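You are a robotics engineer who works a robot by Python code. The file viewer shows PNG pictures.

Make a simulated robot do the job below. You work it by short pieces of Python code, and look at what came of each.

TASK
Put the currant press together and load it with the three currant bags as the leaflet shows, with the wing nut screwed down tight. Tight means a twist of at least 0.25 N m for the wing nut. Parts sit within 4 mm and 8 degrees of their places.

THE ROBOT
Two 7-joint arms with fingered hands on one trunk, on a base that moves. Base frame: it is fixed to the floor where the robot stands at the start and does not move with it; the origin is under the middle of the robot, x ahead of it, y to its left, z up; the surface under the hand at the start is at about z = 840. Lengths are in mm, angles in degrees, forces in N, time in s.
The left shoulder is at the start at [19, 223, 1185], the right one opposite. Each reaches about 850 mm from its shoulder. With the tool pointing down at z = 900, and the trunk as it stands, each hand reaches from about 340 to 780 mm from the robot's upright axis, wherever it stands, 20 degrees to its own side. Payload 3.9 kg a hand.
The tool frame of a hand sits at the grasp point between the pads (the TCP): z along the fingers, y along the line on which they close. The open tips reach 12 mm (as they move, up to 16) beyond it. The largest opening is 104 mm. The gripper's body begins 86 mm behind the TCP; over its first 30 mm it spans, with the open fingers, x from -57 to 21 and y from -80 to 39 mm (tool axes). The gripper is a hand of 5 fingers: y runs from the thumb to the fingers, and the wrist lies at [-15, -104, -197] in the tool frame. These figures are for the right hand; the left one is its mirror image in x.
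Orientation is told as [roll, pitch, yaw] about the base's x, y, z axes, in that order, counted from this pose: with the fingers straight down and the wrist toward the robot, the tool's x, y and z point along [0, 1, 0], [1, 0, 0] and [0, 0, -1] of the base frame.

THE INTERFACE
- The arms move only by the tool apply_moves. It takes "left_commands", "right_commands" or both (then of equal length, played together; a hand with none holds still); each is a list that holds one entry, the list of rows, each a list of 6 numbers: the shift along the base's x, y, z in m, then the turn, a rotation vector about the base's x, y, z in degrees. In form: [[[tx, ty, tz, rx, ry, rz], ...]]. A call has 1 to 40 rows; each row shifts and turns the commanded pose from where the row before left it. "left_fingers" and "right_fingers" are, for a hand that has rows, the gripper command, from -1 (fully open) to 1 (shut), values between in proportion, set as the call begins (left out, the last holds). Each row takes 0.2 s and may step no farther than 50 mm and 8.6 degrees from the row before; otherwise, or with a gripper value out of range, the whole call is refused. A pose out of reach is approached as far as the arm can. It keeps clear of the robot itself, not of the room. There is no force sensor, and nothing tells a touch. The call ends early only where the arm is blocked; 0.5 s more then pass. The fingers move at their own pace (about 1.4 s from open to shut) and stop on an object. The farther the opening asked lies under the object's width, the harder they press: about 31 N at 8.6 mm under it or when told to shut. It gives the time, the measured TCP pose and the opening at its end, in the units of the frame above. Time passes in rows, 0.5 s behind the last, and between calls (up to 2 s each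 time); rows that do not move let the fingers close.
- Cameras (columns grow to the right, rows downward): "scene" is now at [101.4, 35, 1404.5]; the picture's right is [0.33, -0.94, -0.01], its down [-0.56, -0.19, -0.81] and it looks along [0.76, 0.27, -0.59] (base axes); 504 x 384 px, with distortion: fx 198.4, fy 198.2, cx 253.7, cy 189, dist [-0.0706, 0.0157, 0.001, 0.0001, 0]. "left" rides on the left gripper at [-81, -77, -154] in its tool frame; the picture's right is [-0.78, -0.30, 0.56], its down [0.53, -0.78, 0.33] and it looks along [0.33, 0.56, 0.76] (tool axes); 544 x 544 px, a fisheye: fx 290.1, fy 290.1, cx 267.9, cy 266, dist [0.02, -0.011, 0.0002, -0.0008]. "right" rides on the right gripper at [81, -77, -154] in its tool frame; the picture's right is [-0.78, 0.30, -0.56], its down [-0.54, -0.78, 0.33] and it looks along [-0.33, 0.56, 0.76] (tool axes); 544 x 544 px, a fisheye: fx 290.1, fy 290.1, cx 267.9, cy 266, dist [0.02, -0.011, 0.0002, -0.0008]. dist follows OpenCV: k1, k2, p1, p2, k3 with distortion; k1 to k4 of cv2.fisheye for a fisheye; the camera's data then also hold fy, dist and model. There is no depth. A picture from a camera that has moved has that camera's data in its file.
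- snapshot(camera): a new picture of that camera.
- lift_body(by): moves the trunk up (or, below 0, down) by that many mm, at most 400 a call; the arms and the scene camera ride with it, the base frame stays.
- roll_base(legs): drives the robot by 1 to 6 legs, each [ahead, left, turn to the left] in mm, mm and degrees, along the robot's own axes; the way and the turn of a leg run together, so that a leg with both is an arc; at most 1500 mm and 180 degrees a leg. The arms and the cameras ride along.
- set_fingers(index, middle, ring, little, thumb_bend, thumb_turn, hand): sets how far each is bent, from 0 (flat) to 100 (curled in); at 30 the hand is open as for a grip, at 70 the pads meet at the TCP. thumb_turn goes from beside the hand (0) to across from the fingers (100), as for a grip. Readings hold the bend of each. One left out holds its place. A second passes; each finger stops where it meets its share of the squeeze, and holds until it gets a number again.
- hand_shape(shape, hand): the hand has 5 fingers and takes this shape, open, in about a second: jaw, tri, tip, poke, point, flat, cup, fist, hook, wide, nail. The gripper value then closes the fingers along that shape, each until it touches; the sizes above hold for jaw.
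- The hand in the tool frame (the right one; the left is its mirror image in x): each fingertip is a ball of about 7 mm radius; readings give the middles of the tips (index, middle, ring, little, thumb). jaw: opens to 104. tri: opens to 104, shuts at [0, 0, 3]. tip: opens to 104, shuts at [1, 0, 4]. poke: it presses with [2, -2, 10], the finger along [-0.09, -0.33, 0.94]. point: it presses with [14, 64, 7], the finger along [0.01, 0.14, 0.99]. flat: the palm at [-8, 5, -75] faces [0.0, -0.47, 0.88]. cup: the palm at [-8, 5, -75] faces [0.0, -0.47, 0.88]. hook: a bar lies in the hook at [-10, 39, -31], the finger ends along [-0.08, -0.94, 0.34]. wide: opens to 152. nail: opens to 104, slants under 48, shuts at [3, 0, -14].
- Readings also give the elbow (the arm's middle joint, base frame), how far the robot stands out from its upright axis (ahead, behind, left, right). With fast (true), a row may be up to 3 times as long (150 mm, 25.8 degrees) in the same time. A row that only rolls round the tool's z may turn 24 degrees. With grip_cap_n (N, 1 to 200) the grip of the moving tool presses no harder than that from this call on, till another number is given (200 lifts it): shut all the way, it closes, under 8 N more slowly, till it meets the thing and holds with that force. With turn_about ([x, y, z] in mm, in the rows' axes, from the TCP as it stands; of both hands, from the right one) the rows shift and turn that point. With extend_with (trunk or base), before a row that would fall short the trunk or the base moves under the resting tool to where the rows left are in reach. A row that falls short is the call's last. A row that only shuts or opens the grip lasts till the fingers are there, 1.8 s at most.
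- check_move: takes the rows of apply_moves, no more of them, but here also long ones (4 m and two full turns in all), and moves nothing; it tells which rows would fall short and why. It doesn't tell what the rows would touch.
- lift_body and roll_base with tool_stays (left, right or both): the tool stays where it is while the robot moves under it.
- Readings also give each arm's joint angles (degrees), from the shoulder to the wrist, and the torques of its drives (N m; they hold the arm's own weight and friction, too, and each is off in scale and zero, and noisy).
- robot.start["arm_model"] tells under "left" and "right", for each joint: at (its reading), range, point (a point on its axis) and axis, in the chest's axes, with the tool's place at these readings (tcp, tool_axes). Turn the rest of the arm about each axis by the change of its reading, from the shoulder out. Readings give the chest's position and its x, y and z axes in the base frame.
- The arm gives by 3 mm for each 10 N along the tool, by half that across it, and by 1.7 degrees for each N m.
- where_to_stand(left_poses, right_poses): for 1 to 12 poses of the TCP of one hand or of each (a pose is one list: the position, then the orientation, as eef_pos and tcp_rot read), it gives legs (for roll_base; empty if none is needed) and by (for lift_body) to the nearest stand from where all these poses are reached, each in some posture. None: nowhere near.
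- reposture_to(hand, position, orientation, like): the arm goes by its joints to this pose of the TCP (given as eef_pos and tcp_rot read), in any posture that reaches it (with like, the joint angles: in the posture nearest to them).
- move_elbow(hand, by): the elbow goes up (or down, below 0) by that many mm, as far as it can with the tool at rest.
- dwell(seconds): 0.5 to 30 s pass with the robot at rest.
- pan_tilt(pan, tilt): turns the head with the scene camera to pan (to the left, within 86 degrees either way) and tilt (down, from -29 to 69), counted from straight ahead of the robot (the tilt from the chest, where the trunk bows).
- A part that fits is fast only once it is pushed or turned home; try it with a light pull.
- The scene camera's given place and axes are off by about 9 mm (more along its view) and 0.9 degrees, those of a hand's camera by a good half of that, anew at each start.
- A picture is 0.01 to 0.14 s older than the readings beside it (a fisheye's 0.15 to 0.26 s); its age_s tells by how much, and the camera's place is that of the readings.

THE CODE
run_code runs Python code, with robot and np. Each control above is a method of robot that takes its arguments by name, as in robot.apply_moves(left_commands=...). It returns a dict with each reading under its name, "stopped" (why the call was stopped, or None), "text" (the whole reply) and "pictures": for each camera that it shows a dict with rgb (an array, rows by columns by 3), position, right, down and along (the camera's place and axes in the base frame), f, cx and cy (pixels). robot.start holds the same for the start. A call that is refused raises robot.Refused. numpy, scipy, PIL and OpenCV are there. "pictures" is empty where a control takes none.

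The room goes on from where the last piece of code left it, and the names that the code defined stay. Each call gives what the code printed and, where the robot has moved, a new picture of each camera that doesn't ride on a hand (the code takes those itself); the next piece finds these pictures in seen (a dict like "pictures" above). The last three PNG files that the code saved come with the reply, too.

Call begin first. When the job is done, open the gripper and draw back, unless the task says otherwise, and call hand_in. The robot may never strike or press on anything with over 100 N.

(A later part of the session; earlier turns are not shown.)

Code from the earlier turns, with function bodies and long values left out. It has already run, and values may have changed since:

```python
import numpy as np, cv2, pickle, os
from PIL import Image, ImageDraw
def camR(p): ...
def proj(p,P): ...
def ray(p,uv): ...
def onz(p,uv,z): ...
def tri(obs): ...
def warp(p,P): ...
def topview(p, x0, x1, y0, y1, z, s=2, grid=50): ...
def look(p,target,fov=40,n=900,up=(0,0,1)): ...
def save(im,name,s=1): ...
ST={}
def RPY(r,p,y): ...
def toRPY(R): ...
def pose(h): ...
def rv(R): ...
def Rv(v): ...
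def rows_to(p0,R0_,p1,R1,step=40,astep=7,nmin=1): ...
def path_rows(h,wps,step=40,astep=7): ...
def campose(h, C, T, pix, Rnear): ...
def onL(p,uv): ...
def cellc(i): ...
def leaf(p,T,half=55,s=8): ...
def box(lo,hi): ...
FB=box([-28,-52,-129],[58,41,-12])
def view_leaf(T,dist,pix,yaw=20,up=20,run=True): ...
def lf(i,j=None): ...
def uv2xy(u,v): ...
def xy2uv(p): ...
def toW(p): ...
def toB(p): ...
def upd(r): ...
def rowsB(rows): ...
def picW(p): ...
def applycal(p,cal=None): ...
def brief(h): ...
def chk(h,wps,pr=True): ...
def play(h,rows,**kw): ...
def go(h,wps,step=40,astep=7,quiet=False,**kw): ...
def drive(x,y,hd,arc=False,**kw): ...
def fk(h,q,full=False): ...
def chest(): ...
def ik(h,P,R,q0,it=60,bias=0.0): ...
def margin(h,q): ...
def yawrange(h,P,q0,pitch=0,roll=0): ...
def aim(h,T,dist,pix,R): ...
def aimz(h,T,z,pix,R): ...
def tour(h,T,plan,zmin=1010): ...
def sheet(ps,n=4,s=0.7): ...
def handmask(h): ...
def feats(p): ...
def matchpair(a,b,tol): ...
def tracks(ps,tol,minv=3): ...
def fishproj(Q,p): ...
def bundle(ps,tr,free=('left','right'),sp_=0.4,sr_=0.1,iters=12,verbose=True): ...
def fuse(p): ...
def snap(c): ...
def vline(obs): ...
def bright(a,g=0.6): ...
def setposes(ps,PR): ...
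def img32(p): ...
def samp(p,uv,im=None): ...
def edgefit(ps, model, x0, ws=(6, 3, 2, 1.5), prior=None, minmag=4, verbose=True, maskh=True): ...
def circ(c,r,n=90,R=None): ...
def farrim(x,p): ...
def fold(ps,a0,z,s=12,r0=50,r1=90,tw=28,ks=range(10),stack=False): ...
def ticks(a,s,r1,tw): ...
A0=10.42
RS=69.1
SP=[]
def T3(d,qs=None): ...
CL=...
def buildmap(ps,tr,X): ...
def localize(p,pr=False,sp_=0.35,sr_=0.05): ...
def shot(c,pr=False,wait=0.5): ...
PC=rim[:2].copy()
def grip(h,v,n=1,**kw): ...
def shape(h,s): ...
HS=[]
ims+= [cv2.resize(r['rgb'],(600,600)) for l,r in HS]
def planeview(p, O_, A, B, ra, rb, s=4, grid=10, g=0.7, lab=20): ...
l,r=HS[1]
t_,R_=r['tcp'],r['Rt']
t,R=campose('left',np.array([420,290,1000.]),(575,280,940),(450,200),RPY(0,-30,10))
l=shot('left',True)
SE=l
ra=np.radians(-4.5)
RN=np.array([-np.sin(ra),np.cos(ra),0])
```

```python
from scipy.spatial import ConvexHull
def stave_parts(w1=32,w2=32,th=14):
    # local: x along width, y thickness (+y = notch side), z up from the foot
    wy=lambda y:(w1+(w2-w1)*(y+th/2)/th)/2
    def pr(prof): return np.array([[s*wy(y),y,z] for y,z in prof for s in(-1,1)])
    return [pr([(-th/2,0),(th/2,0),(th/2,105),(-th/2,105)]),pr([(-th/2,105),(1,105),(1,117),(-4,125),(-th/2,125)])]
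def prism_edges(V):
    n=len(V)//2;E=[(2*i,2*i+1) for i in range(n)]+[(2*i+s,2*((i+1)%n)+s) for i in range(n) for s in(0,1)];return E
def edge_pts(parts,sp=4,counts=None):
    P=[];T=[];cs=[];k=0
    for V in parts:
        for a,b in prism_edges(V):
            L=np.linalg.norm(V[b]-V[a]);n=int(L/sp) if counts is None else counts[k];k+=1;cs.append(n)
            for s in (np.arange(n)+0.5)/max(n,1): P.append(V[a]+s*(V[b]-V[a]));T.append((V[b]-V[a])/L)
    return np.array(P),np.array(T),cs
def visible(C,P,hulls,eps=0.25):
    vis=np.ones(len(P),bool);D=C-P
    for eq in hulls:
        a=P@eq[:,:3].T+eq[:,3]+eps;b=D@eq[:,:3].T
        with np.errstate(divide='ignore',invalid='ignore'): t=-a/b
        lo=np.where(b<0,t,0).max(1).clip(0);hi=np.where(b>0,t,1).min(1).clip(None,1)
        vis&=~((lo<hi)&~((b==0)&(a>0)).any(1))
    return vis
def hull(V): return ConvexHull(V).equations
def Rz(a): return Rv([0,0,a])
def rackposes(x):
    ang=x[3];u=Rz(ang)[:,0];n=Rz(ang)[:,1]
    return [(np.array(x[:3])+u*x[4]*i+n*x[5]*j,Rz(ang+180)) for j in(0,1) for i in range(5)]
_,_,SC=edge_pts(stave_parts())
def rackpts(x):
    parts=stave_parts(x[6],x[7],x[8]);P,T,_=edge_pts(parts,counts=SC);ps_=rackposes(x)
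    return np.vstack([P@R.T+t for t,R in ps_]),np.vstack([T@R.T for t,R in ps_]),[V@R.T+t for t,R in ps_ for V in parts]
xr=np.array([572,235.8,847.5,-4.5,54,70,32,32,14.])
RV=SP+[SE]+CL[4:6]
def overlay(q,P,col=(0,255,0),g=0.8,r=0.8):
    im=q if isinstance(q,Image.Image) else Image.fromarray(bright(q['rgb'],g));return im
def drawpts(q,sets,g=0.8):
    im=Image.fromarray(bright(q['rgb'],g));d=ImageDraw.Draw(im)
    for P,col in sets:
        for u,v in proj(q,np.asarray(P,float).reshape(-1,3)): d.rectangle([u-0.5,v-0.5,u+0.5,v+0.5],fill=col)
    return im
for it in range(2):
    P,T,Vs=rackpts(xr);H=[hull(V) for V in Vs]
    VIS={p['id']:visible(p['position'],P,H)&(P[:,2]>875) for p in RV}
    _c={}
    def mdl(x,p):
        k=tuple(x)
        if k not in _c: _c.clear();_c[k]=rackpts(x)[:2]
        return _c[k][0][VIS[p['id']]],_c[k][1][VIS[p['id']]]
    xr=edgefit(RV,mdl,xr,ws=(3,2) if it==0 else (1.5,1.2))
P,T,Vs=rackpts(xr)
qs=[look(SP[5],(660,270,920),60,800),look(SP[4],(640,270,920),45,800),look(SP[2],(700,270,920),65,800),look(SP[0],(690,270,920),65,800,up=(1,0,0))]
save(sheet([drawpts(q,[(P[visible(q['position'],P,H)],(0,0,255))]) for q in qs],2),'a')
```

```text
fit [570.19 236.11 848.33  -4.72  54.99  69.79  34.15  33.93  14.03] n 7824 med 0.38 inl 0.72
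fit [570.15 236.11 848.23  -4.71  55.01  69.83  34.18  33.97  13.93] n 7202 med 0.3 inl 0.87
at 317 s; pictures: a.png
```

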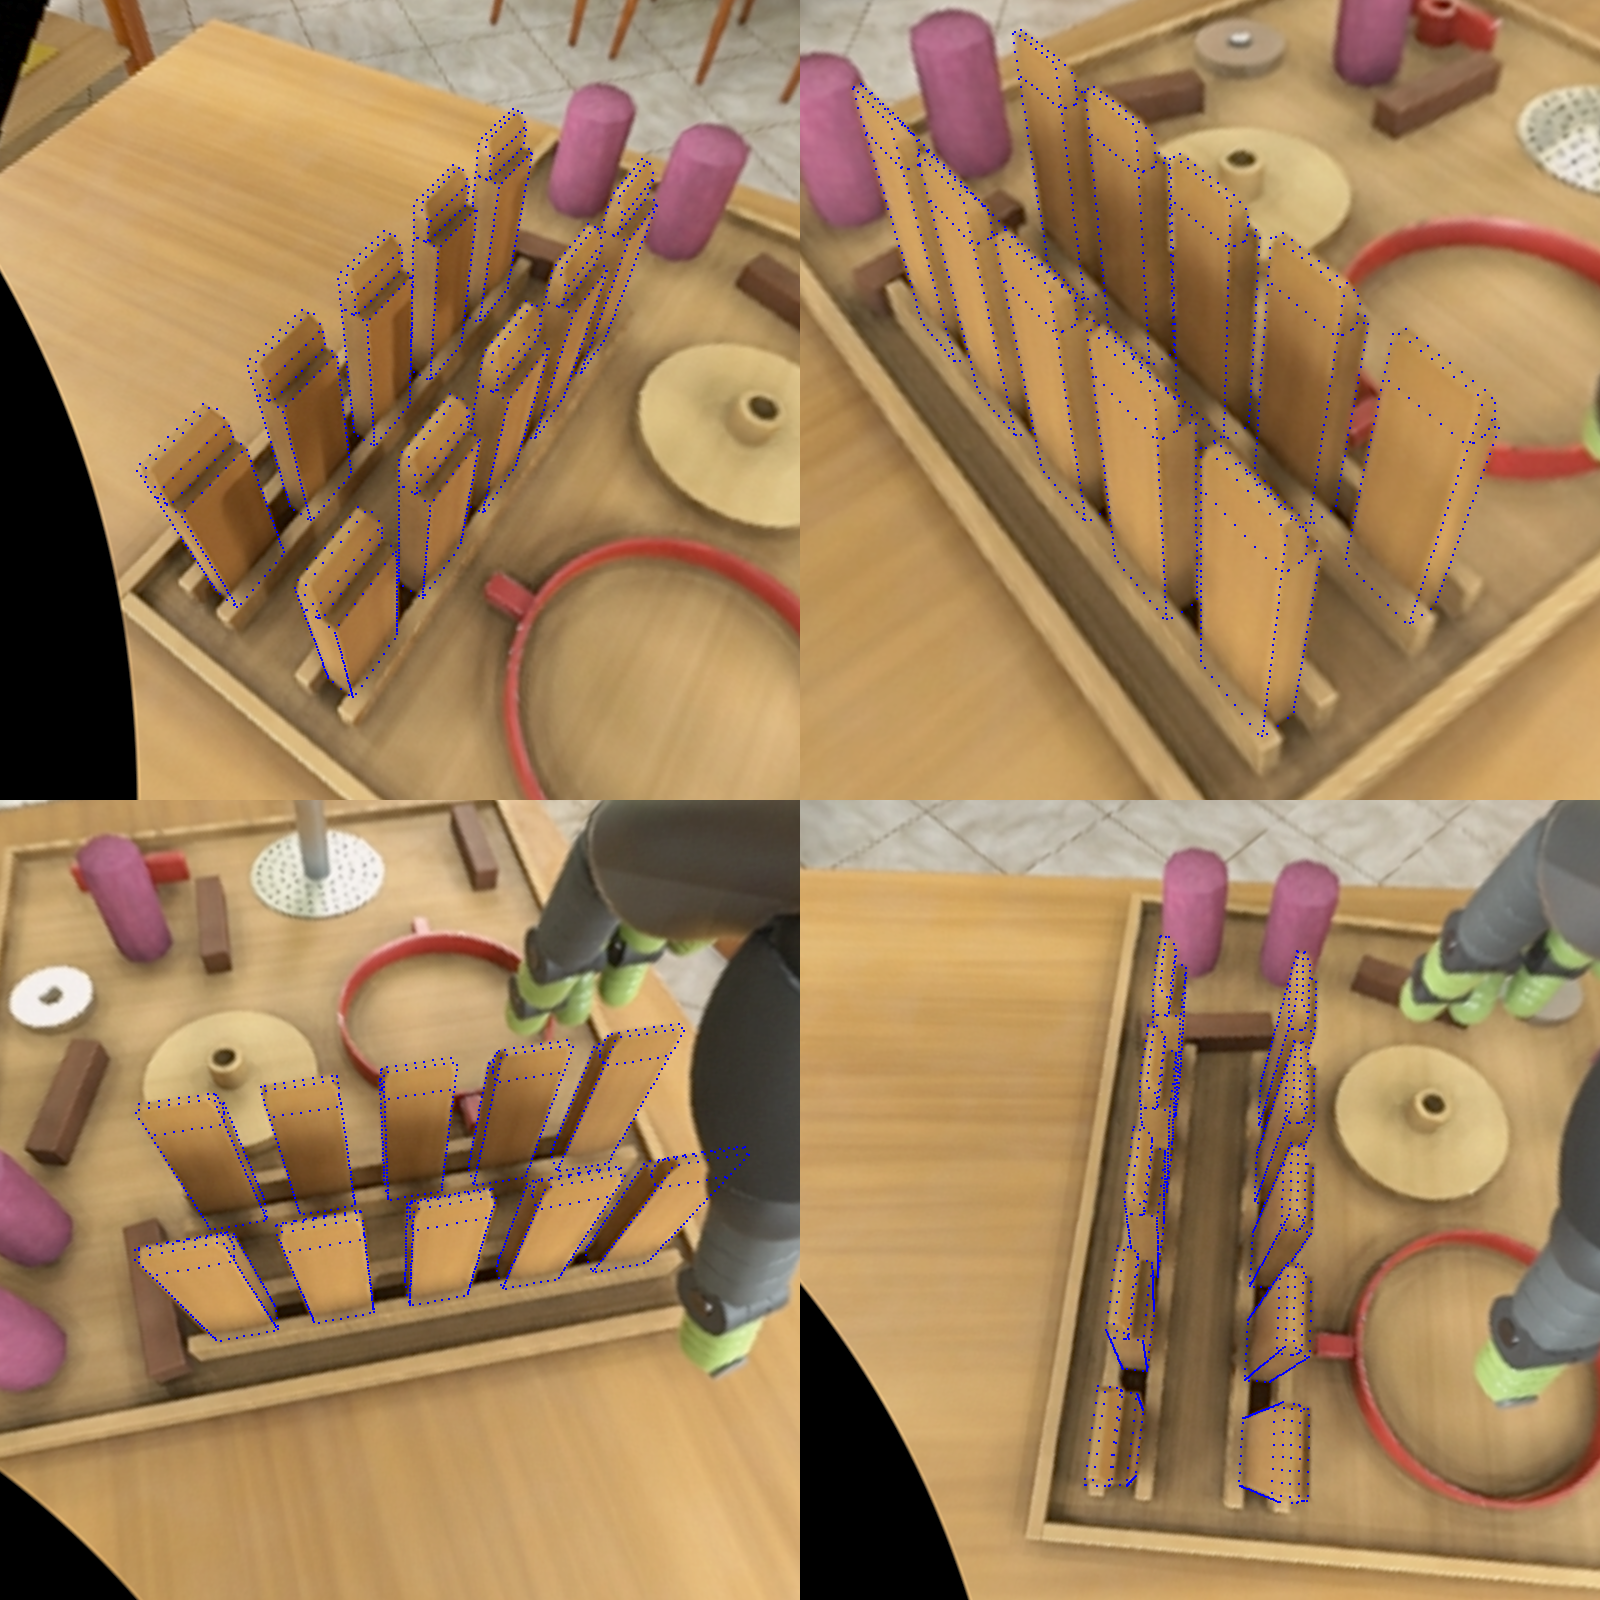

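```python
xr[6:]=34,34,14;RACK=rackposes(xr)
p0,R_=pose('left');go('left',[(p0+[-20,0,160],R_),((520,130,1130),RPY(0,0,-30))])
go('right',[((420,-480,1200),RPY(0,0,-45))])
drive(100,-330,0)
shape('left','fist')
def sock(k):
    a=A0+36*k;return np.r_[PC+RS*Rz(a)[:2,0],872.],a
T=np.r_[sock(3)[0][:2],890]
for C,pix,Rn in [((540,-300,1030),(470,250),RPY(0,-20,0)),((560,-220,1010),(460,330),RPY(0,0,-30)),((530,-290,1010),(480,300),RPY(0,-20,0))]:
    t,R=campose('left',np.array(C,float),T,pix,Rn);B=t+FB@R.T;print(t,toRPY(R),B.min(0),B.max(0),chk('left',[(t,R)]))
```

```text
left t=322 pos [ 519.1  128.  1127.5] rot [  0.5   0.  -30.2] open 96.7 q [ 83  66 -50 118  88 -85  21] elb [ 263  395 1176] stop None
right t=325 pos [ 420.8 -479.1 1200.4] rot [  0.   0. -45.] open 9.9 q [ 154   71 -110  128  -90  114  -90] elb [ 184 -653 1287] stop None
base [ 101.1 -327.4   -0.2] stop None
fist 0.0 [[-6.1, -4.1, -53.3], [10.2, -8.3, -52.3], [25.1, -11.8, -56.7], [37.8, -10.6, -61.2], [-30.7, 30.9, -21.0]] [97.0, 96.0, 96.0, 96.0, 0.0, 34.0]
[ 613.8 -195.1  889. ] [10.2  2.8 -1.5] [ 561.4 -246.7  893.9] [ 662.3 -138.8 1028.6] True
[ 677.9 -269.6  868.7] [-25.2 -18.  -26.3] [ 611.  -301.8  839.5] [ 742.2 -138.8 1003.7] True
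[ 640.2 -208.   877.9] [  1.5 -12.2  -1.5] [ 561.6 -239.7  877.9] [ 678.9 -148.9 1014.1] True
at 329 s; pictures: scene
```

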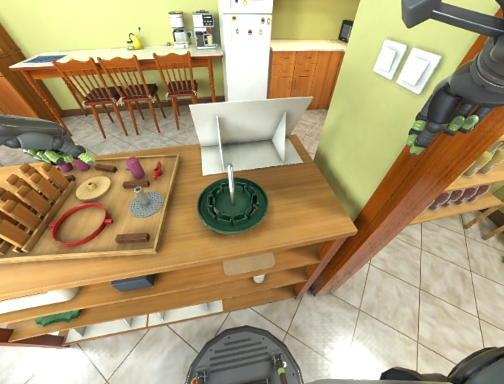

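```python
go('right',[((400,-600,1200),None)])
KP=[]
for C,pix in [((562,-305,1035),(470,270)),((515,-300,1025),(470,200))]:
    t,R=campose('left',np.array(C,float),T,pix,RPY(0,-20,0));B=t+FB@R.T;print(t,toRPY(R),B.min(0),B.max(0))
    if B[:,2].min()>880 and B[:,1].min()>-262 and B[:,0].max()<700 and B[:,1].max()<-120:
        go('left',[(np.r_[t[:2],t[2]+(200 if not KP else 30)],R),(t,R)],step=30);KP.append(shot('left',True))
go('left',[(pose('left')[0]+[0,0,200],None)])
ims=[]
for p in KP:
    ims.append(bright(look(p,T,30,800)['rgb'],0.55))
    c,a=sock(3);ims.append(planeview(p,(c[0],c[1],897.5),-Rz(a)[:,1],-Rz(a)[:,0],(-25,25),(-25,25),16,5,0.55,5))
save(sheet(ims,2),'a')
```

```text
right t=330 pos [ 399.1 -599.8 1199.9] rot [ -0.1  -0.1 -45.1] open 9.9 q [ 154   58 -106  132  -77  112  -72] elb [ 212 -816 1349] stop None
[ 621.8 -201.2  886.8] [ 9.9  8.8 -2.2] [ 570.4 -253.1  887.5] [ 684.6 -144.3 1030.1]
left t=334 pos [ 620.6 -199.8  885.2] rot [10.1  8.7 -2.1] open 0.0 q [ 72  31 -79  96  44 -86  58] elb [ 397   49 1093] stop None
loc n 20 near 6 [-0.53 -0.09 -0.16  0.02 -0.05 -0.01] tcp [ 621.   -199.84  885.73] [10.09  8.72 -2.13]
[ 589.7 -179.   898.1] [15.4 -0.1  1.5] [ 536.3 -241.7  902.1] [ 632.2 -125.2 1037.9]
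left t=336 pos [ 590.7 -179.   900.2] rot [15.1 -0.2  1.7] open 0.0 q [ 73  35 -84 110  34 -94  69] elb [ 386   70 1095] stop None
loc n 13 near 2 [-0.1   0.09 -0.14  0.01 -0.04  0.02] tcp [ 590.42 -178.57  900.01] [15.13 -0.15  1.67]
left t=338 pos [ 590.9 -178.9 1097.7] rot [15.   0.1  1.7] open 0.0 q [ 102   34  -81  109   62 -103   65] elb [ 400   65 1234] stop None
at 338 s; pictures: scene, a.png
```

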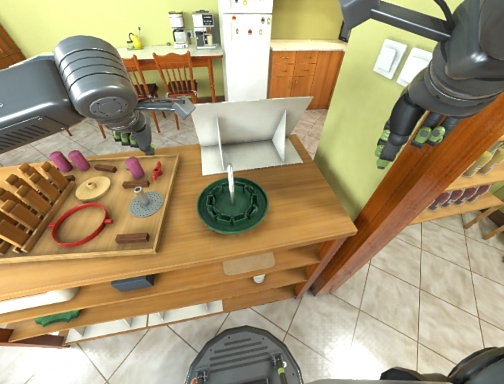

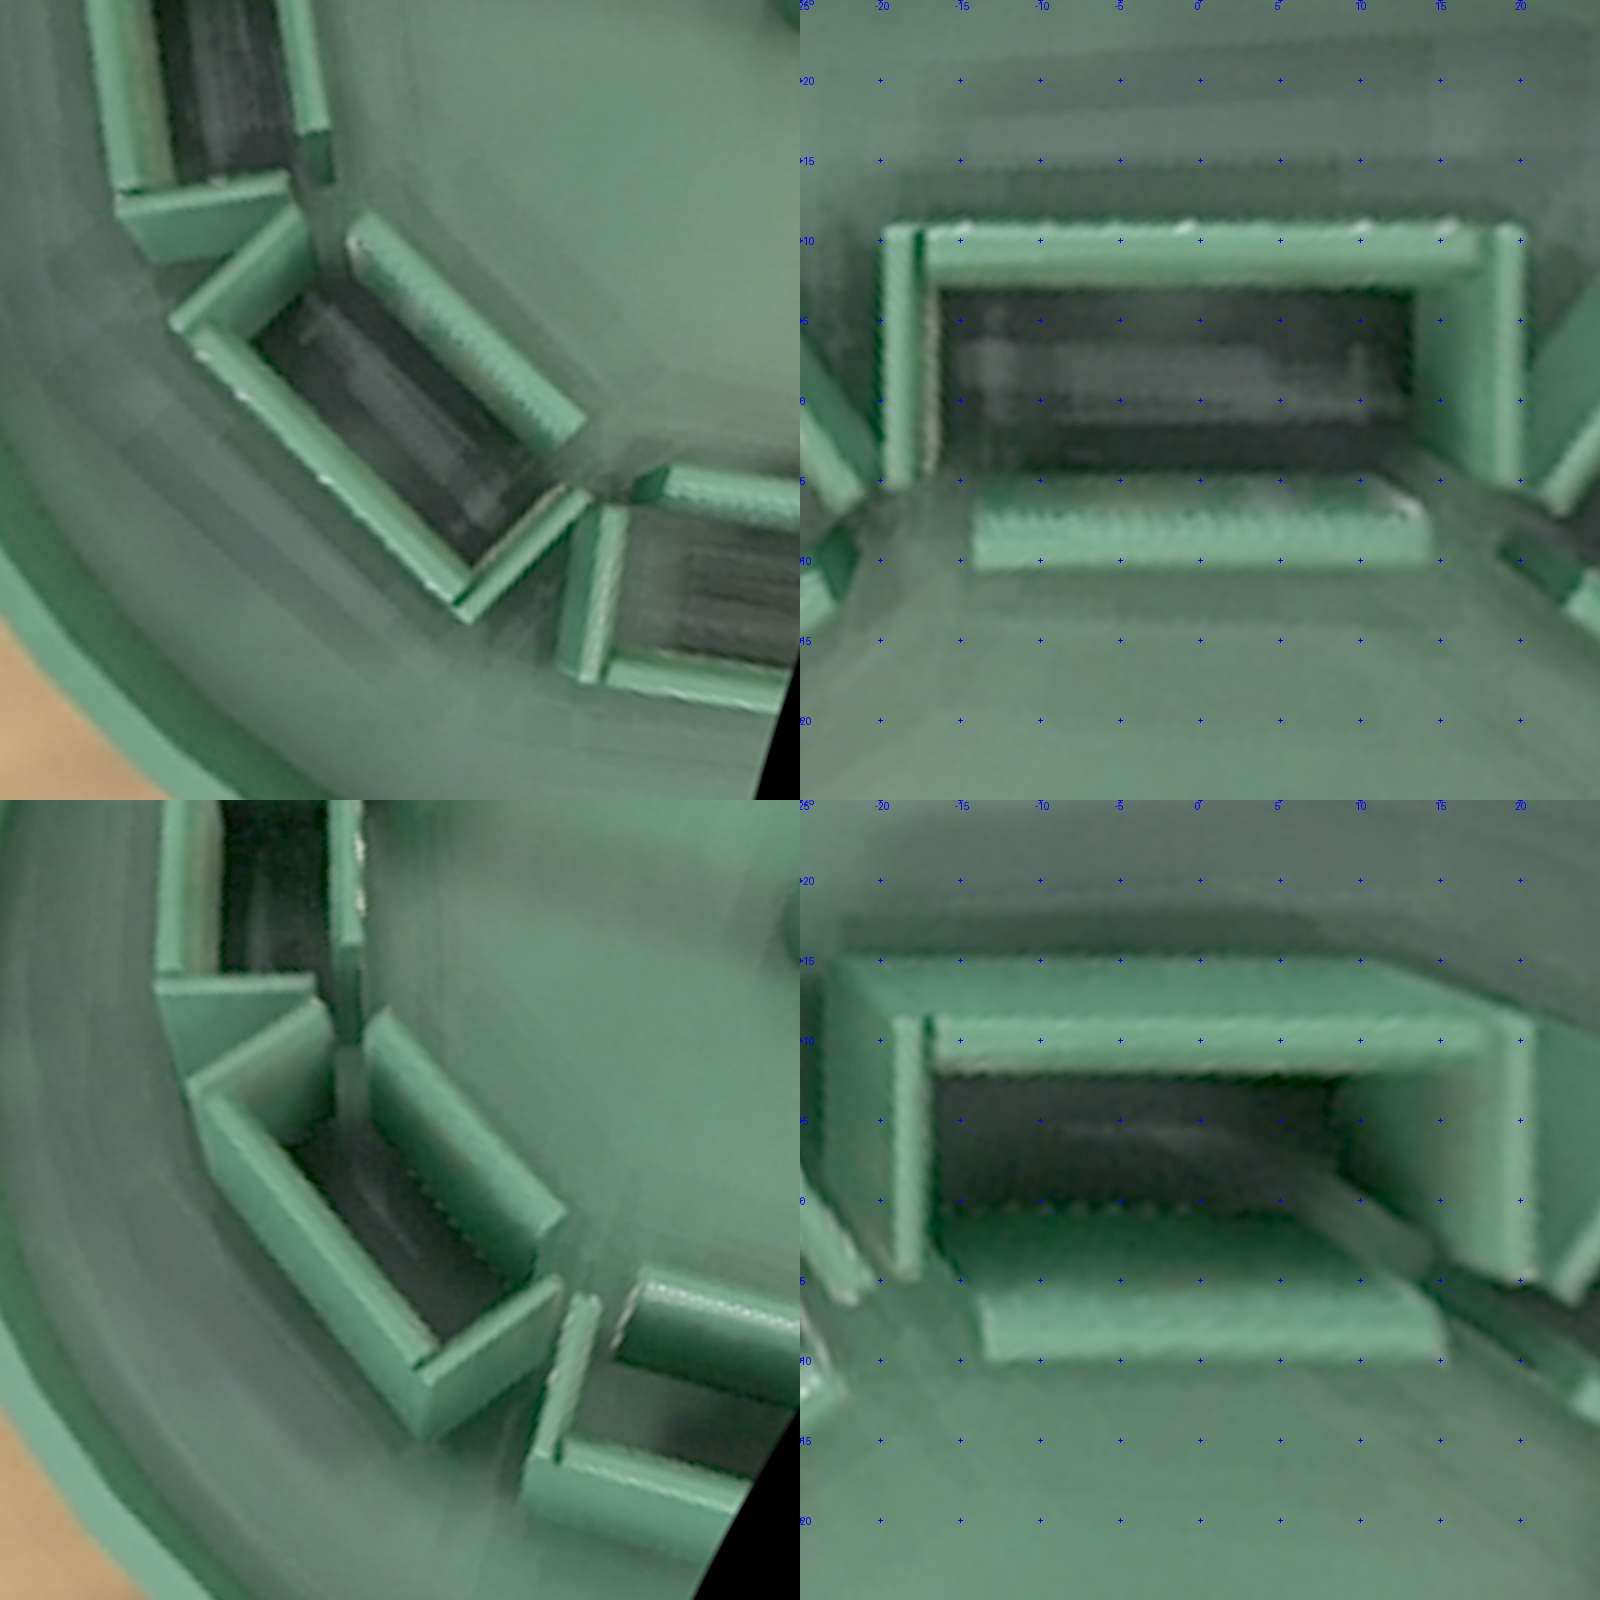

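```python
def bestq(h,P,R,q0):
    q,e=ik(h,P,R,q0,50,0.4);return q,(margin(h,q) if e<1.5 else -e)
def follow(h,P,yaws,q0):
    out={};q=np.array(q0,float)
    for y in yaws:
        q,m=bestq(h,P,RPY(0,0,y),q);out[y]=(q.copy(),m)
    return out
qs0=[123,22,-117,99,-95,91,-59]
yl=[-50,-75,-100,-135,-170,-205,-240,-275];yr=[-50,-25,10,30,46,65,85]
print('yaws',yl[::-1],yr[1:])
for zc in(1185,1270):
 for z in(975,1110):
  for x in(440,520,600):
   for y in(-50,-200,-330):
    P=np.array([x+20,y,z-zc]);a=follow('right',P,yl,qs0);b=follow('right',P,yr,qs0)
    print(zc,z,x,y,[int(a[k][1]) for k in yl[::-1]],[int(b[k][1]) for k in yr[1:]])
```

```text
yaws [-275, -240, -205, -170, -135, -100, -75, -50] [-25, 10, 30, 46, 65, 85]
1185 975 440 -50 [25, 43, 24, 12, 9, 14, 19, 24] [30, 24, 25, 28, -16, -123]
1185 975 440 -200 [43, 33, 18, 11, 12, 16, 19, 22] [18, 17, 22, -3, -107, -186]
1185 975 440 -330 [41, 22, 11, 7, 10, 13, 16, 22] [19, 23, -17, -106, -182, -251]
1185 975 520 -50 [37, 33, 8, -61, -15, 9, 17, 24] [32, 41, 40, 14, -73, -175]
1185 975 520 -200 [48, 26, 8, 1, 6, 14, 20, 25] [34, 35, 17, -43, -142, -229]
1185 975 520 -330 [37, 15, -2, -1, 7, 15, 20, 27] [37, 23, -40, -127, -213, -303]
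1185 975 600 -50 [-319, -22, -61, -66, -51, -18, 14, 24] [34, 45, 23, -21, -136, -271]
1185 975 600 -200 [39, -18, -43, -52, -20, 11, 20, 29] [40, 36, 3, -91, -195, -349]
1185 975 600 -330 [22, -40, -53, -46, -12, 15, 23, 33] [42, 14, -77, -168, -300, -366]
1185 1110 440 -50 [27, 35, 14, 1, -3, 8, 15, 22] [28, 28, 29, 22, -17, -99]
1185 1110 440 -200 [38, 23, 8, 1, 3, 11, 15, 19] [23, 22, 20, -5, -80, -147]
1185 1110 440 -330 [28, 11, -3, -9, 2, 8, 11, 16] [24, 23, -16, -81, -146, -212]
1185 1110 520 -50 [36, 23, -62, -83, -82, 1, 12, 21] [29, 42, 31, 8, -65, -154]
1185 1110 520 -200 [38, 15, -29, -67, -12, 8, 15, 22] [29, 38, 11, -39, -121, -201]
1185 1110 520 -330 [-455, -1355, -100, -69, -5, 9, 15, 21] [31, 17, -38, -109, -187, -276]
1185 1110 600 -50 [-261, -36, -69, -99, -83, -28, 8, 20] [31, 42, 16, -28, -127, -279]
1185 1110 600 -200 [-1187, -27, -75, -94, -56, 3, 15, 24] [33, 28, -4, -84, -179, -316]
1185 1110 600 -330 [-4, -49, -92, -92, -41, 8, 17, 26] [36, 8, -74, -155, -297, -356]
1270 975 440 -50 [25, 46, 27, 15, 12, 16, 20, 24] [29, 25, 28, 31, -4, -143]
1270 975 440 -200 [46, 38, 23, 16, 15, 18, 20, 23] [21, 20, 24, 4, -125, -213]
1270 975 440 -330 [49, 28, 16, 13, 14, 17, 19, 25] [22, 26, -10, -122, -208, -283]
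1270 975 520 -50 [-551, -283, -121, -14, -2, 11, 18, 25] [34, 31, 39, 18, -84, -198]
1270 975 520 -200 [54, 30, 12, 6, 10, 17, 22, 28] [30, 33, 22, -45, -163, -256]
1270 975 520 -330 [43, 20, 4, 5, 12, 18, 24, 33] [28, 29, -42, -146, -239, -340]
1270 975 600 -50 [-334, -30, -69, -74, -63, -32, 12, 23] [33, 40, 27, -23, -156, -320]
1270 975 600 -200 [-638, -27, -57, -51, -29, 15, 24, 33] [35, 40, 4, -104, -221, -358]
1270 975 600 -330 [5, -46, -59, -49, -18, 20, 28, 38] [35, 17, -89, -191, -346, -382]
1270 1110 440 -50 [26, 41, 21, 8, 6, 12, 18, 24] [29, 24, 25, 27, -18, -113]
1270 1110 440 -200 [41, 30, 15, 8, 9, 15, 18, 22] [19, 18, 22, -6, -97, -171]
1270 1110 440 -330 [37, 19, 7, 4, 7, 11, 14, 19] [19, 24, -18, -97, -167, -235]
1270 1110 520 -50 [37, 30, 5, -41, -34, 7, 16, 23] [31, 41, 36, 11, -69, -165]
1270 1110 520 -200 [45, 22, 4, -12, 3, 12, 18, 24] [32, 35, 14, -41, -133, -216]
1270 1110 520 -330 [33, 11, -22, -17, 4, 12, 18, 25] [36, 21, -39, -119, -201, -289]
1270 1110 600 -50 [-323, -25, -60, -74, -58, -21, 12, 24] [34, 45, 20, -22, -130, -258]
1270 1110 600 -200 [36, -19, -52, -68, -35, 9, 18, 27] [37, 33, 2, -86, -186, -333]
1270 1110 600 -330 [21, -36, -64, -61, -14, 13, 21, 30] [42, 12, -74, -160, -284, -342]
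at 338 s; pictures: none, as the robot has not moved
```

```python
go('left',[((450,30,1200),RPY(0,0,0)),((380,100,1200),RPY(0,0,20))])
go('right',[((480,-500,1200),None)])
upd(robot.pan_tilt(pan=0,tilt=60));s=snap('scene');save(s,'a',2.5)
print(ST['robot x, y, heading'],ST['stands out'])
print([ (v,onz(s,np.array([250.,v]),0)[0].round(),onz(s,np.array([250.,v]),150)[0].round()) for v in range(220,300,10)])
def relpose(b,P,yaw,zc=1270):
    Rb=Rz(b[2]);return Rb.T@(np.asarray(P,float)-[b[0],b[1],zc])+[20,0,0],yaw-b[2]
qp=[110,-2,-115,55,-84,109,-42]
for i in(0,2,4,9):
    res=[]
    for hd in(0,15,30):
        for yb in(350,450,550,650,750):
            ms=[]
            for z in(950,1095):
                P,y=relpose((140,yb,hd),np.r_[RACK[i][0][:2],z],-94.7);q,m=bestq('right',P,RPY(0,0,y),qp);ms.append(m)
            res.append((int(min(ms)),hd,yb))
    print(i,sorted(res)[::-1][:8])
```

```text
left t=340 pos [ 377.5   99.9 1200.7] rot [ 0.  -0.6 20.1] open 0.0 q [ 108   94  -54  127   91 -109   48] elb [ 109  227 1193] stop None
right t=342 pos [ 481.1 -502.1 1200. ] rot [ -0.1  -0.1 -45. ] open 9.9 q [ 144   36 -107  116  -80  104  -66] elb [ 293 -723 1402] stop None
[ 101.  -327.4   -0.2] [424.0, 368.0, 620.0, 468.0]
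[(220, np.float64(655.0), np.float64(602.0)), (230, np.float64(581.0), np.float64(536.0)), (240, np.float64(510.0), np.float64(473.0)), (250, np.float64(442.0), np.float64(413.0)), (260, np.float64(377.0), np.float64(355.0)), (270, np.float64(314.0), np.float64(299.0)), (280, np.float64(254.0), np.float64(246.0)), (290, np.float64(196.0), np.float64(194.0))]
0 [(19, 30, 750), (17, 30, 650), (17, 0, 350), (16, 0, 450), (15, 15, 350), (13, 0, 550), (11, 0, 750), (10, 15, 450)]
2 [(19, 0, 750), (16, 0, 650), (15, 30, 750), (14, 0, 550), (14, 0, 450), (12, 15, 350), (12, 0, 350), (11, 15, 750)]
4 [(24, 15, 750), (17, 30, 750), (17, 15, 650), (13, 15, 550), (11, 15, 450), (9, 30, 650), (9, 15, 350), (8, 30, 350)]
9 [(19, 15, 750), (14, 15, 650), (12, 15, 550), (11, 30, 750), (10, 15, 450), (8, 30, 450), (7, 30, 650), (7, 30, 550)]
at 343 s; pictures: scene, a.png
```

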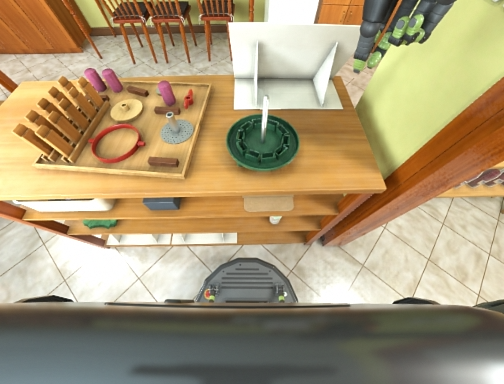

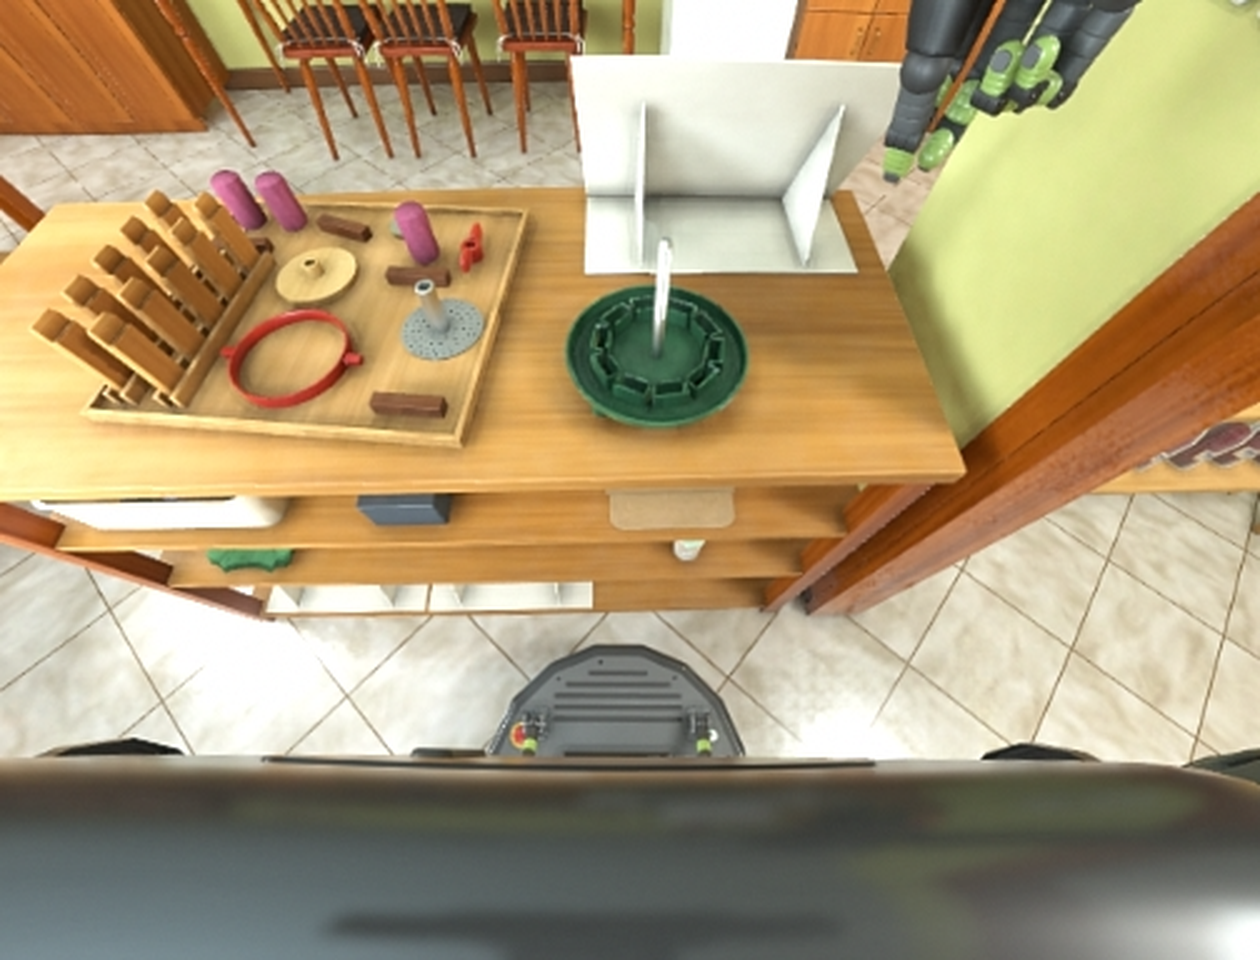

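```python
upd(robot.pan_tilt(pan=-15,tilt=48))
go('right',[((540,-480,1090),RPY(0,0,-60))])
upd(robot.lift_body(by=85));print(ST['chest position'],ST['trunk travel left (down, up)'])
go('right',[((540,-480,1150),RPY(0,0,-94.7))])
drive(120,400,0)
def tcpfix(h,t,R,p=None,tol=0.35,pr=True):
    # relative correction from a localised picture
    p=p or shot(h);d=np.asarray(t)-p['tv'];w=rv(R@p['Rv'].T)
    if pr:
        with np.printoptions(precision=2):print('fix',d,w)
    return d,w
def rel(h,d,w=(0,0,0),step=40,astep=7,**kw):
    n=max(1,int(np.ceil(np.linalg.norm(d)/step)),int(np.ceil(np.linalg.norm(w)/astep)))
    r=play(h,[list(np.array(d,float)/n/1000)+list(np.array(w,float)/n)]*n,**kw)
    if r['stopped']:brief(h)
    return r
grip('right',0.36)
i=0;tg=RACK[i][0]+[0,0,101.8];Rg=RPY(0,0,-94.71)
print(chk('right',[(tg+[0,0,145],Rg),(tg,Rg)]))
go('right',[(tg+[0,0,145],Rg),(tg+[0,0,45],Rg)])
p=shot('right',True)
P,T,Vs=rackpts(xr)
q=look(p,tg,60,900);save(drawpts(q,[(P[visible(q['position'],P,H)],(0,0,255)),(p['tv']+p['tips']@p['Rv'].T,(255,0,0))]),'a')
```

```text
right t=346 pos [ 538.6 -479.4 1090.4] rot [ -0.1   0.2 -60. ] open 9.9 q [ 133   24 -120  109  -84   95  -47] elb [ 357 -661 1378] stop None
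[  70.8 -322.4 1268.1] [-384.0, 7.0]
right t=349 pos [ 539.2 -480.1 1151.8] rot [  0.1  -0.3 -94.7] open 9.9 q [ 124   16 -121   93  -72  105  -23] elb [ 379 -625 1437] stop None
base [117.1 401.5   0.5] stop None
grip right 0.36 open 31.4 tips [[8.9, 24.1, 3.9], [-9.0, 23.9, 4.1], [-25.1, -7.5, -56.4], [-36.6, -7.6, -62.7], [-0.4, -24.0, 3.1]] [57.0, 57.0, 95.0, 96.0, 58.0, 100.0]
True
right t=357 pos [570.6 235.2 993.8] rot [  0.    0.  -94.7] open 31.4 q [ 107   14 -129   90  -82   92  -17] elb [ 436  113 1350] stop None
loc n 132 near 7 [-0.06 -0.12  0.24 -0.02 -0.02 -0.03] tcp [570.41 235.32 993.98] [ -0.09   0.06 -94.62]
at 357 s; pictures: scene, a.png
```

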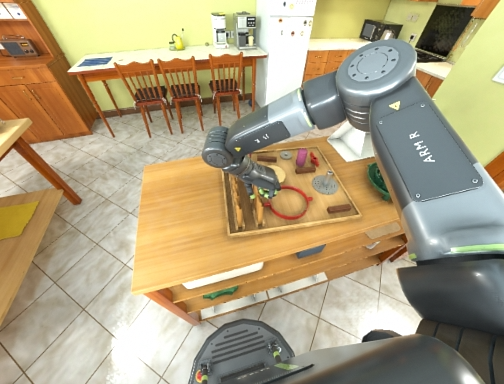

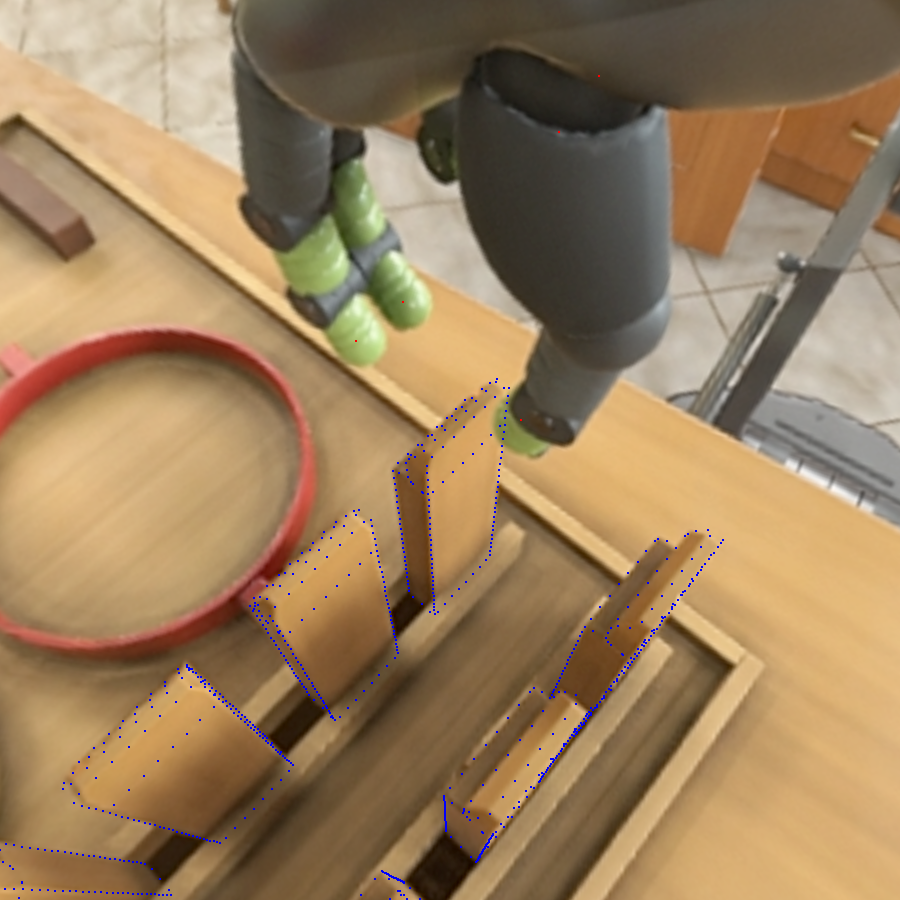

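```python
d,w=tcpfix('right',tg,Rg,p);rel('right',d,w,step=15)
p=shot('right',True)
grip('right',1,grip_cap_n=14)
p1=shot('right',True)
SPARTS=stave_parts(34,34,14);SPt,STt,_=edge_pts(SPARTS,sp=2.5);SH=[hull(V) for V in SPARTS]
def inhand_nom(): # stave frame in the tool frame
    return np.array([0,0,101.8]),np.diag([-1,1,-1.])
def heldpose(p,x):
    t0,R0_=inhand_nom();D=Rv(x[3:]);c=np.array([0,0,3.3])
    t=c+D@(t0-c)+x[:3];return t,D@R0_
def heldW(p,x):
    t,R=heldpose(p,x);return p['tv']+p['Rv']@t,p['Rv']@R
def showheld(ps,x,fov=45,n=700):
    ims=[]
    for p in ps:
        t,R=heldW(p,x);v=visible((p['position']-t)@R,SPt,SH);q=look(p,t+R@[0,0,55],fov,n);ims.append(drawpts(q,[((t+SPt@R.T)[v],(0,0,255))]))
    return sheet(ims,len(ims))
rel('right',(0,0,30),step=10);rel('right',(0,0,130),step=35)
p2=shot('right',True);print(ST['right_opening'],ST['right_fingertips'])
save(showheld([p1,p2],np.zeros(6)),'a',1.2)
```

```text
fix [ -0.26   0.78 -43.95] [-0.06 -0.08 -0.09]
loc n 114 near 7 [-0.02  0.21 -0.21  0.04  0.01  0.01] tcp [571.52 236.11 951.89] [ -0.1    0.08 -94.63]
grip right 1 open 10.6 tips [[8.6, 13.0, 3.8], [-9.4, 11.5, 3.7], [-24.6, -7.5, -60.3], [-36.3, -6.8, -66.3], [0.0, -11.5, 3.1]] [66.0, 66.0, 98.0, 99.0, 66.0, 100.0]
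loc n 121 near 7 [-0.2   0.09 -0.28  0.    0.04  0.06] tcp [571.37 235.99 951.7 ] [ -0.08   0.02 -94.64]
loc n 139 near 12 [-0.26  0.11 -0.02  0.07  0.02 -0.01] tcp [ 572.24  235.5  1112.75] [ -0.1    0.07 -94.65]
10.3 [[7.4, 12.2, 3.3], [-9.4, 11.5, 3.7], [-25.2, -5.6, -65.4], [-36.2, -5.9, -70.7], [0.0, -11.5, 3.1]]
at 364 s; pictures: scene, a.png
```

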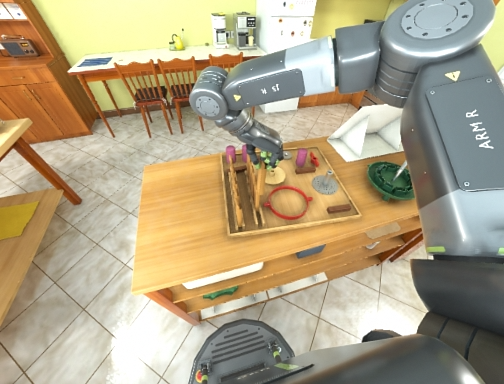

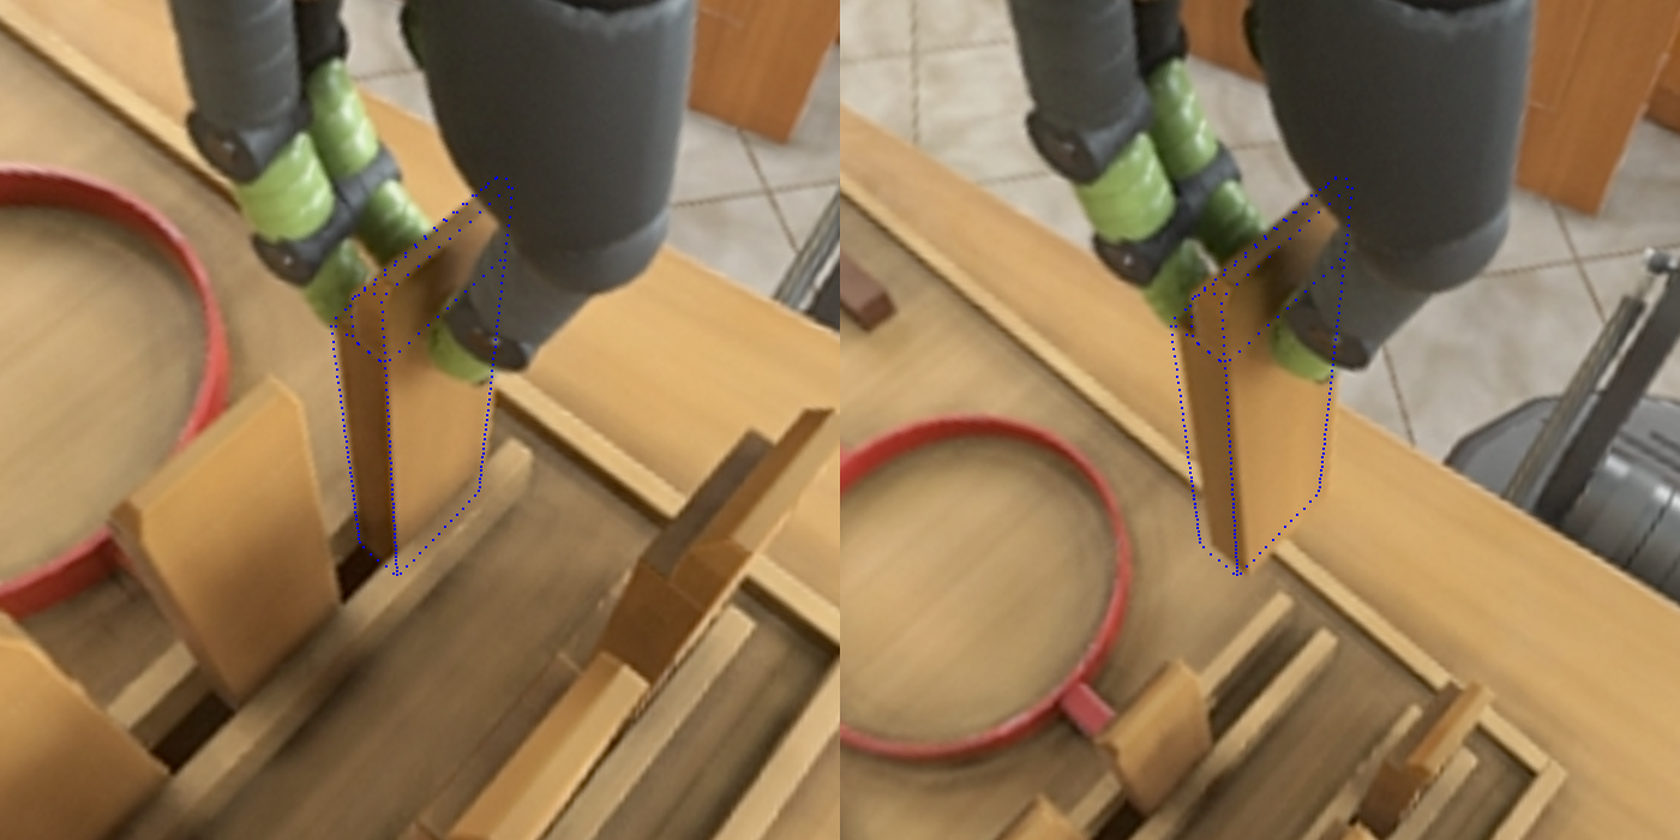

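```python
def gripmask_ok(p,P):
    # points hidden by the thumb / fingers (capsules in the tool frame)
    C=(p['position']-p['tv'])@p['Rv'];Q=(P-p['tv'])@p['Rv'];ok=np.ones(len(P),bool)
    tp=p['tips'];caps=[(tp[4],tp[4]+[0,-12,-20],11),(tp[4]+[0,-12,-20],np.array([0,-35,-50]),14),(np.array([0,-35,-50]),np.array([0,-28,-90]),18)]
    for a,b,r in caps:
        for s in np.linspace(0,1,6):
            c=a+s*(b-a);D=Q-C;t=np.clip(((c-C)@D.T)/(D*D).sum(1),0,1);ok&=np.linalg.norm(C+t[:,None]*D-c,axis=1)>r
    return ok
SEAM=~((np.abs(SPt[:,2]-105)<0.01)&(SPt[:,1]<0.9))
def fitheld(ps,x0,extra=(),ws=(6,4,2.5,1.5,1.2),prior=(1.5,0.6,0.8,3,3,1.5)):
    x=np.array(x0,float);ref=ps[0]
    def W(p,x): return heldW(p if p['cam']=='right' else p['mate'],x)
    VV={}
    for p in list(ps)+list(extra):
        t,R=W(p,x);v=visible((p['position']-t)@R,SPt,SH)&SEAM
        if p['cam']=='right': v&=gripmask_ok(p,t+SPt@R.T)
        else: v&=SPt[:,2]<85
        VV[p['id']]=v
    def mdl(x,p):
        t,R=W(p,x);v=VV[p['id']];return t+SPt[v]@R.T,STt[v]@R.T
    return edgefit(list(ps)+list(extra),mdl,x,ws=ws,prior=prior,maskh=False)
xh=fitheld([p2],[0,0,1.7,0,0,0])
go('right',[((560,310,1135),None)])
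drive(130,-175,0)
go('right',[((540,-265,1125),RPY(0,0,-97.6))])
p3=shot('right',True);xh3=fitheld([p3],xh)
t,R=campose('left',np.array([440,-60,1120.]),(540,-265,1060),(420,170),RPY(0,0,-40));print(t,toRPY(R),chk('left',[(t,R)]))
save(showheld([p2,p3],xh3),'a',1.2)
```

```text
fit [-2.25  1.26  1.47  1.67 -0.06  0.02] n 157 med 0.16 inl 0.97
right t=366 pos [ 558.6  312.4 1133. ] rot [  0.    0.  -94.7] open 8.7 q [ 119    7 -119   85  -69  106  -19] elb [ 418  157 1422] stop None
base [ 129.3 -169.3    0.7] stop None
right t=371 pos [ 538.8 -265.5 1123.5] rot [  0.   -0.2 -97.7] open 9.5 q [ 120   10 -118   94  -66  105  -11] elb [ 432 -425 1424] stop None
loc n 160 near 8 [ 0.21  0.16 -0.02  0.01  0.04 -0.01] tcp [ 538.08 -266.03 1123.79] [ -0.07  -0.17 -97.68]
fit [-2.23  1.03  1.91  0.9  -0.1  -0.45] n 155 med 0.11 inl 0.95
[ 590.7 -121.3 1020.7] [-17.4 -33.7 -33.2] True
at 371 s; pictures: scene, a.png
```

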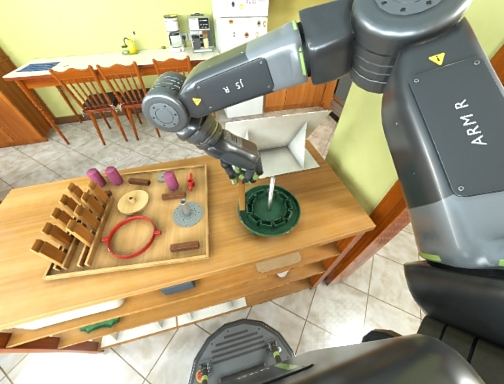

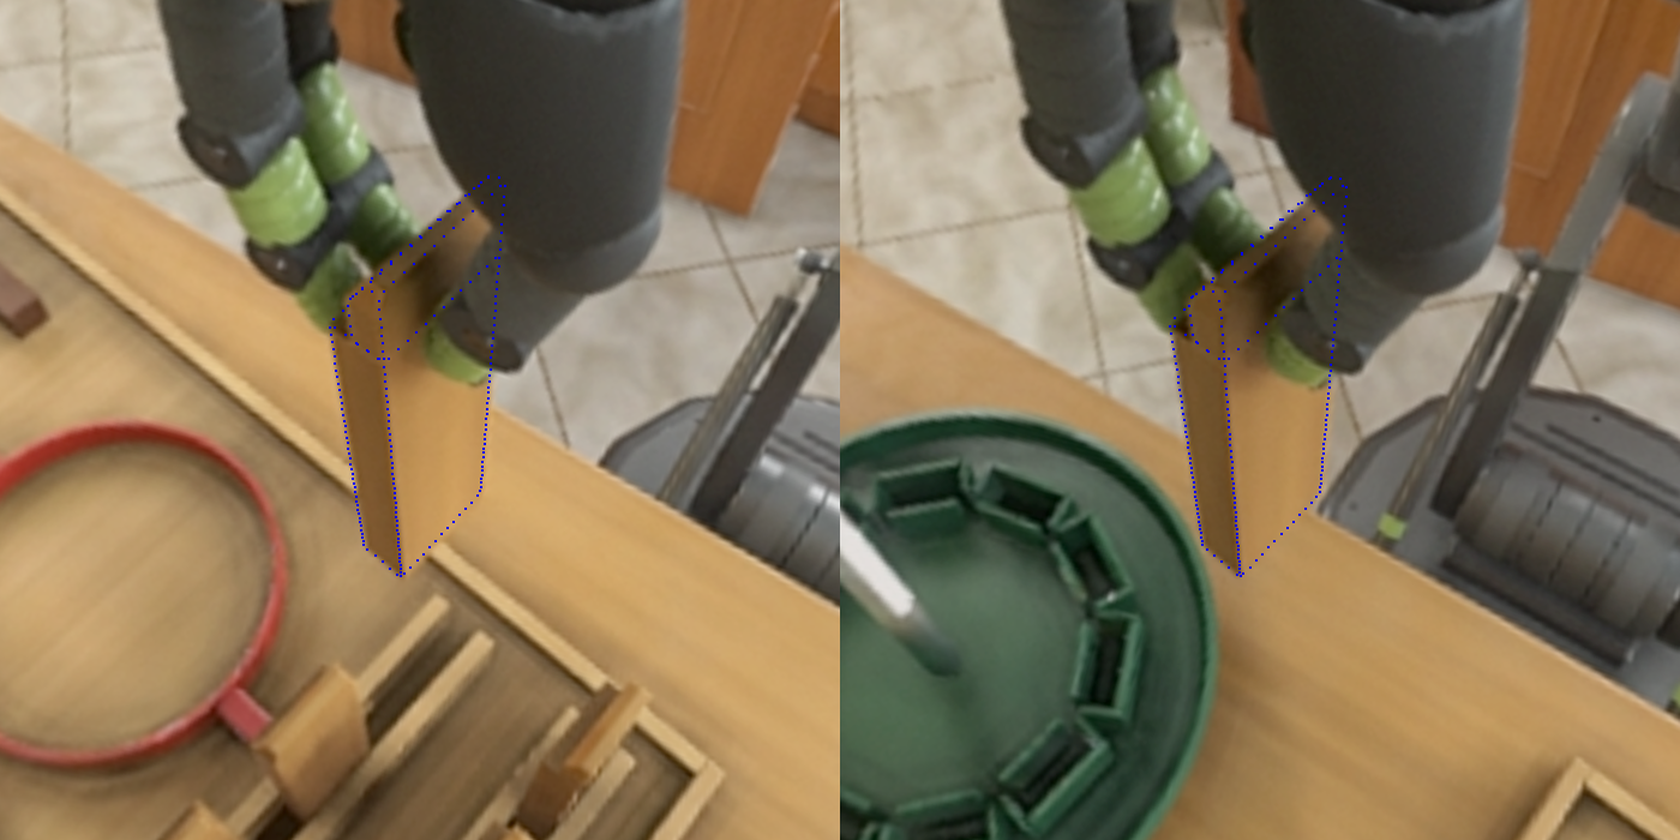

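```python
t,R=campose('left',np.array([430,-40,1090.]),(540,-265,1060),(440,190),RPY(0,0,-40));print(t,toRPY(R))
w=[((450,100,1200),None),(t+[0,60,60],R),(t,R)]
if chk('left',w): go('left',w)
p4=shot('right',True);l4=shot('left',True,0);l4['mate']=p4
xa=fitheld([p4],xh3);xb=fitheld([p4],xh3,[l4])
for x in(xa,xb):
    t,R=heldW(p4,x);print('foot',np.round(t,2).tolist(),'axis',np.round(np.degrees(R[:2,2]),2).tolist(),'yaw',np.degrees(np.arctan2(R[1,1],R[0,1])))
t,R=heldW(p4,xa);v=visible((l4['position']-t)@R,SPt,SH);q=look(l4,t+R@[0,0,70],45,900);save(drawpts(q,[((t+SPt@R.T)[v],(0,0,255))]),'a')
print(ST['right_opening'],ST['right_fingertips'])
```

```text
[ 591.5 -110.  1016.8] [-27.2 -43.3 -24. ]
left hand would fall short: row 2 (row 2: joint 4 at its end (1 is at the shoulder); short by 202.0 mm and 62.0 degrees; another posture of the arm reaches the last pose; with extend_with the robot looks for a place from which the rows are in reach)
loc n 171 near 14 [ 0.26 -0.32 -0.04  0.02  0.02 -0.01] tcp [ 538.53 -266.13 1124.46] [ -0.05  -0.16 -97.68]
loc n 133 near 0 [ 0.13  0.12 -0.15  0.01  0.05 -0.  ] tcp [ 401.89  261.07 1284.7 ] [ 0.1  -0.17 20.99]
fit [-2.31  1.13  2.    0.99 -0.06 -0.35] n 154 med 0.12 inl 0.94
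fit [-2.31  1.13  2.    0.99 -0.06 -0.35] n 154 med 0.12 inl 0.94
foot [536.08, -265.52, 1020.68] axis [-0.0, -0.84] yaw -97.32827166866684
foot [536.08, -265.52, 1020.68] axis [-0.0, -0.84] yaw -97.32827166866684
9.5 [[7.4, 12.2, 3.3], [-7.8, 11.5, 3.4], [-25.4, -3.6, -66.0], [-36.2, -5.9, -70.7], [-0.6, -11.7, 2.6]]
at 372 s; pictures: scene, a.png
```

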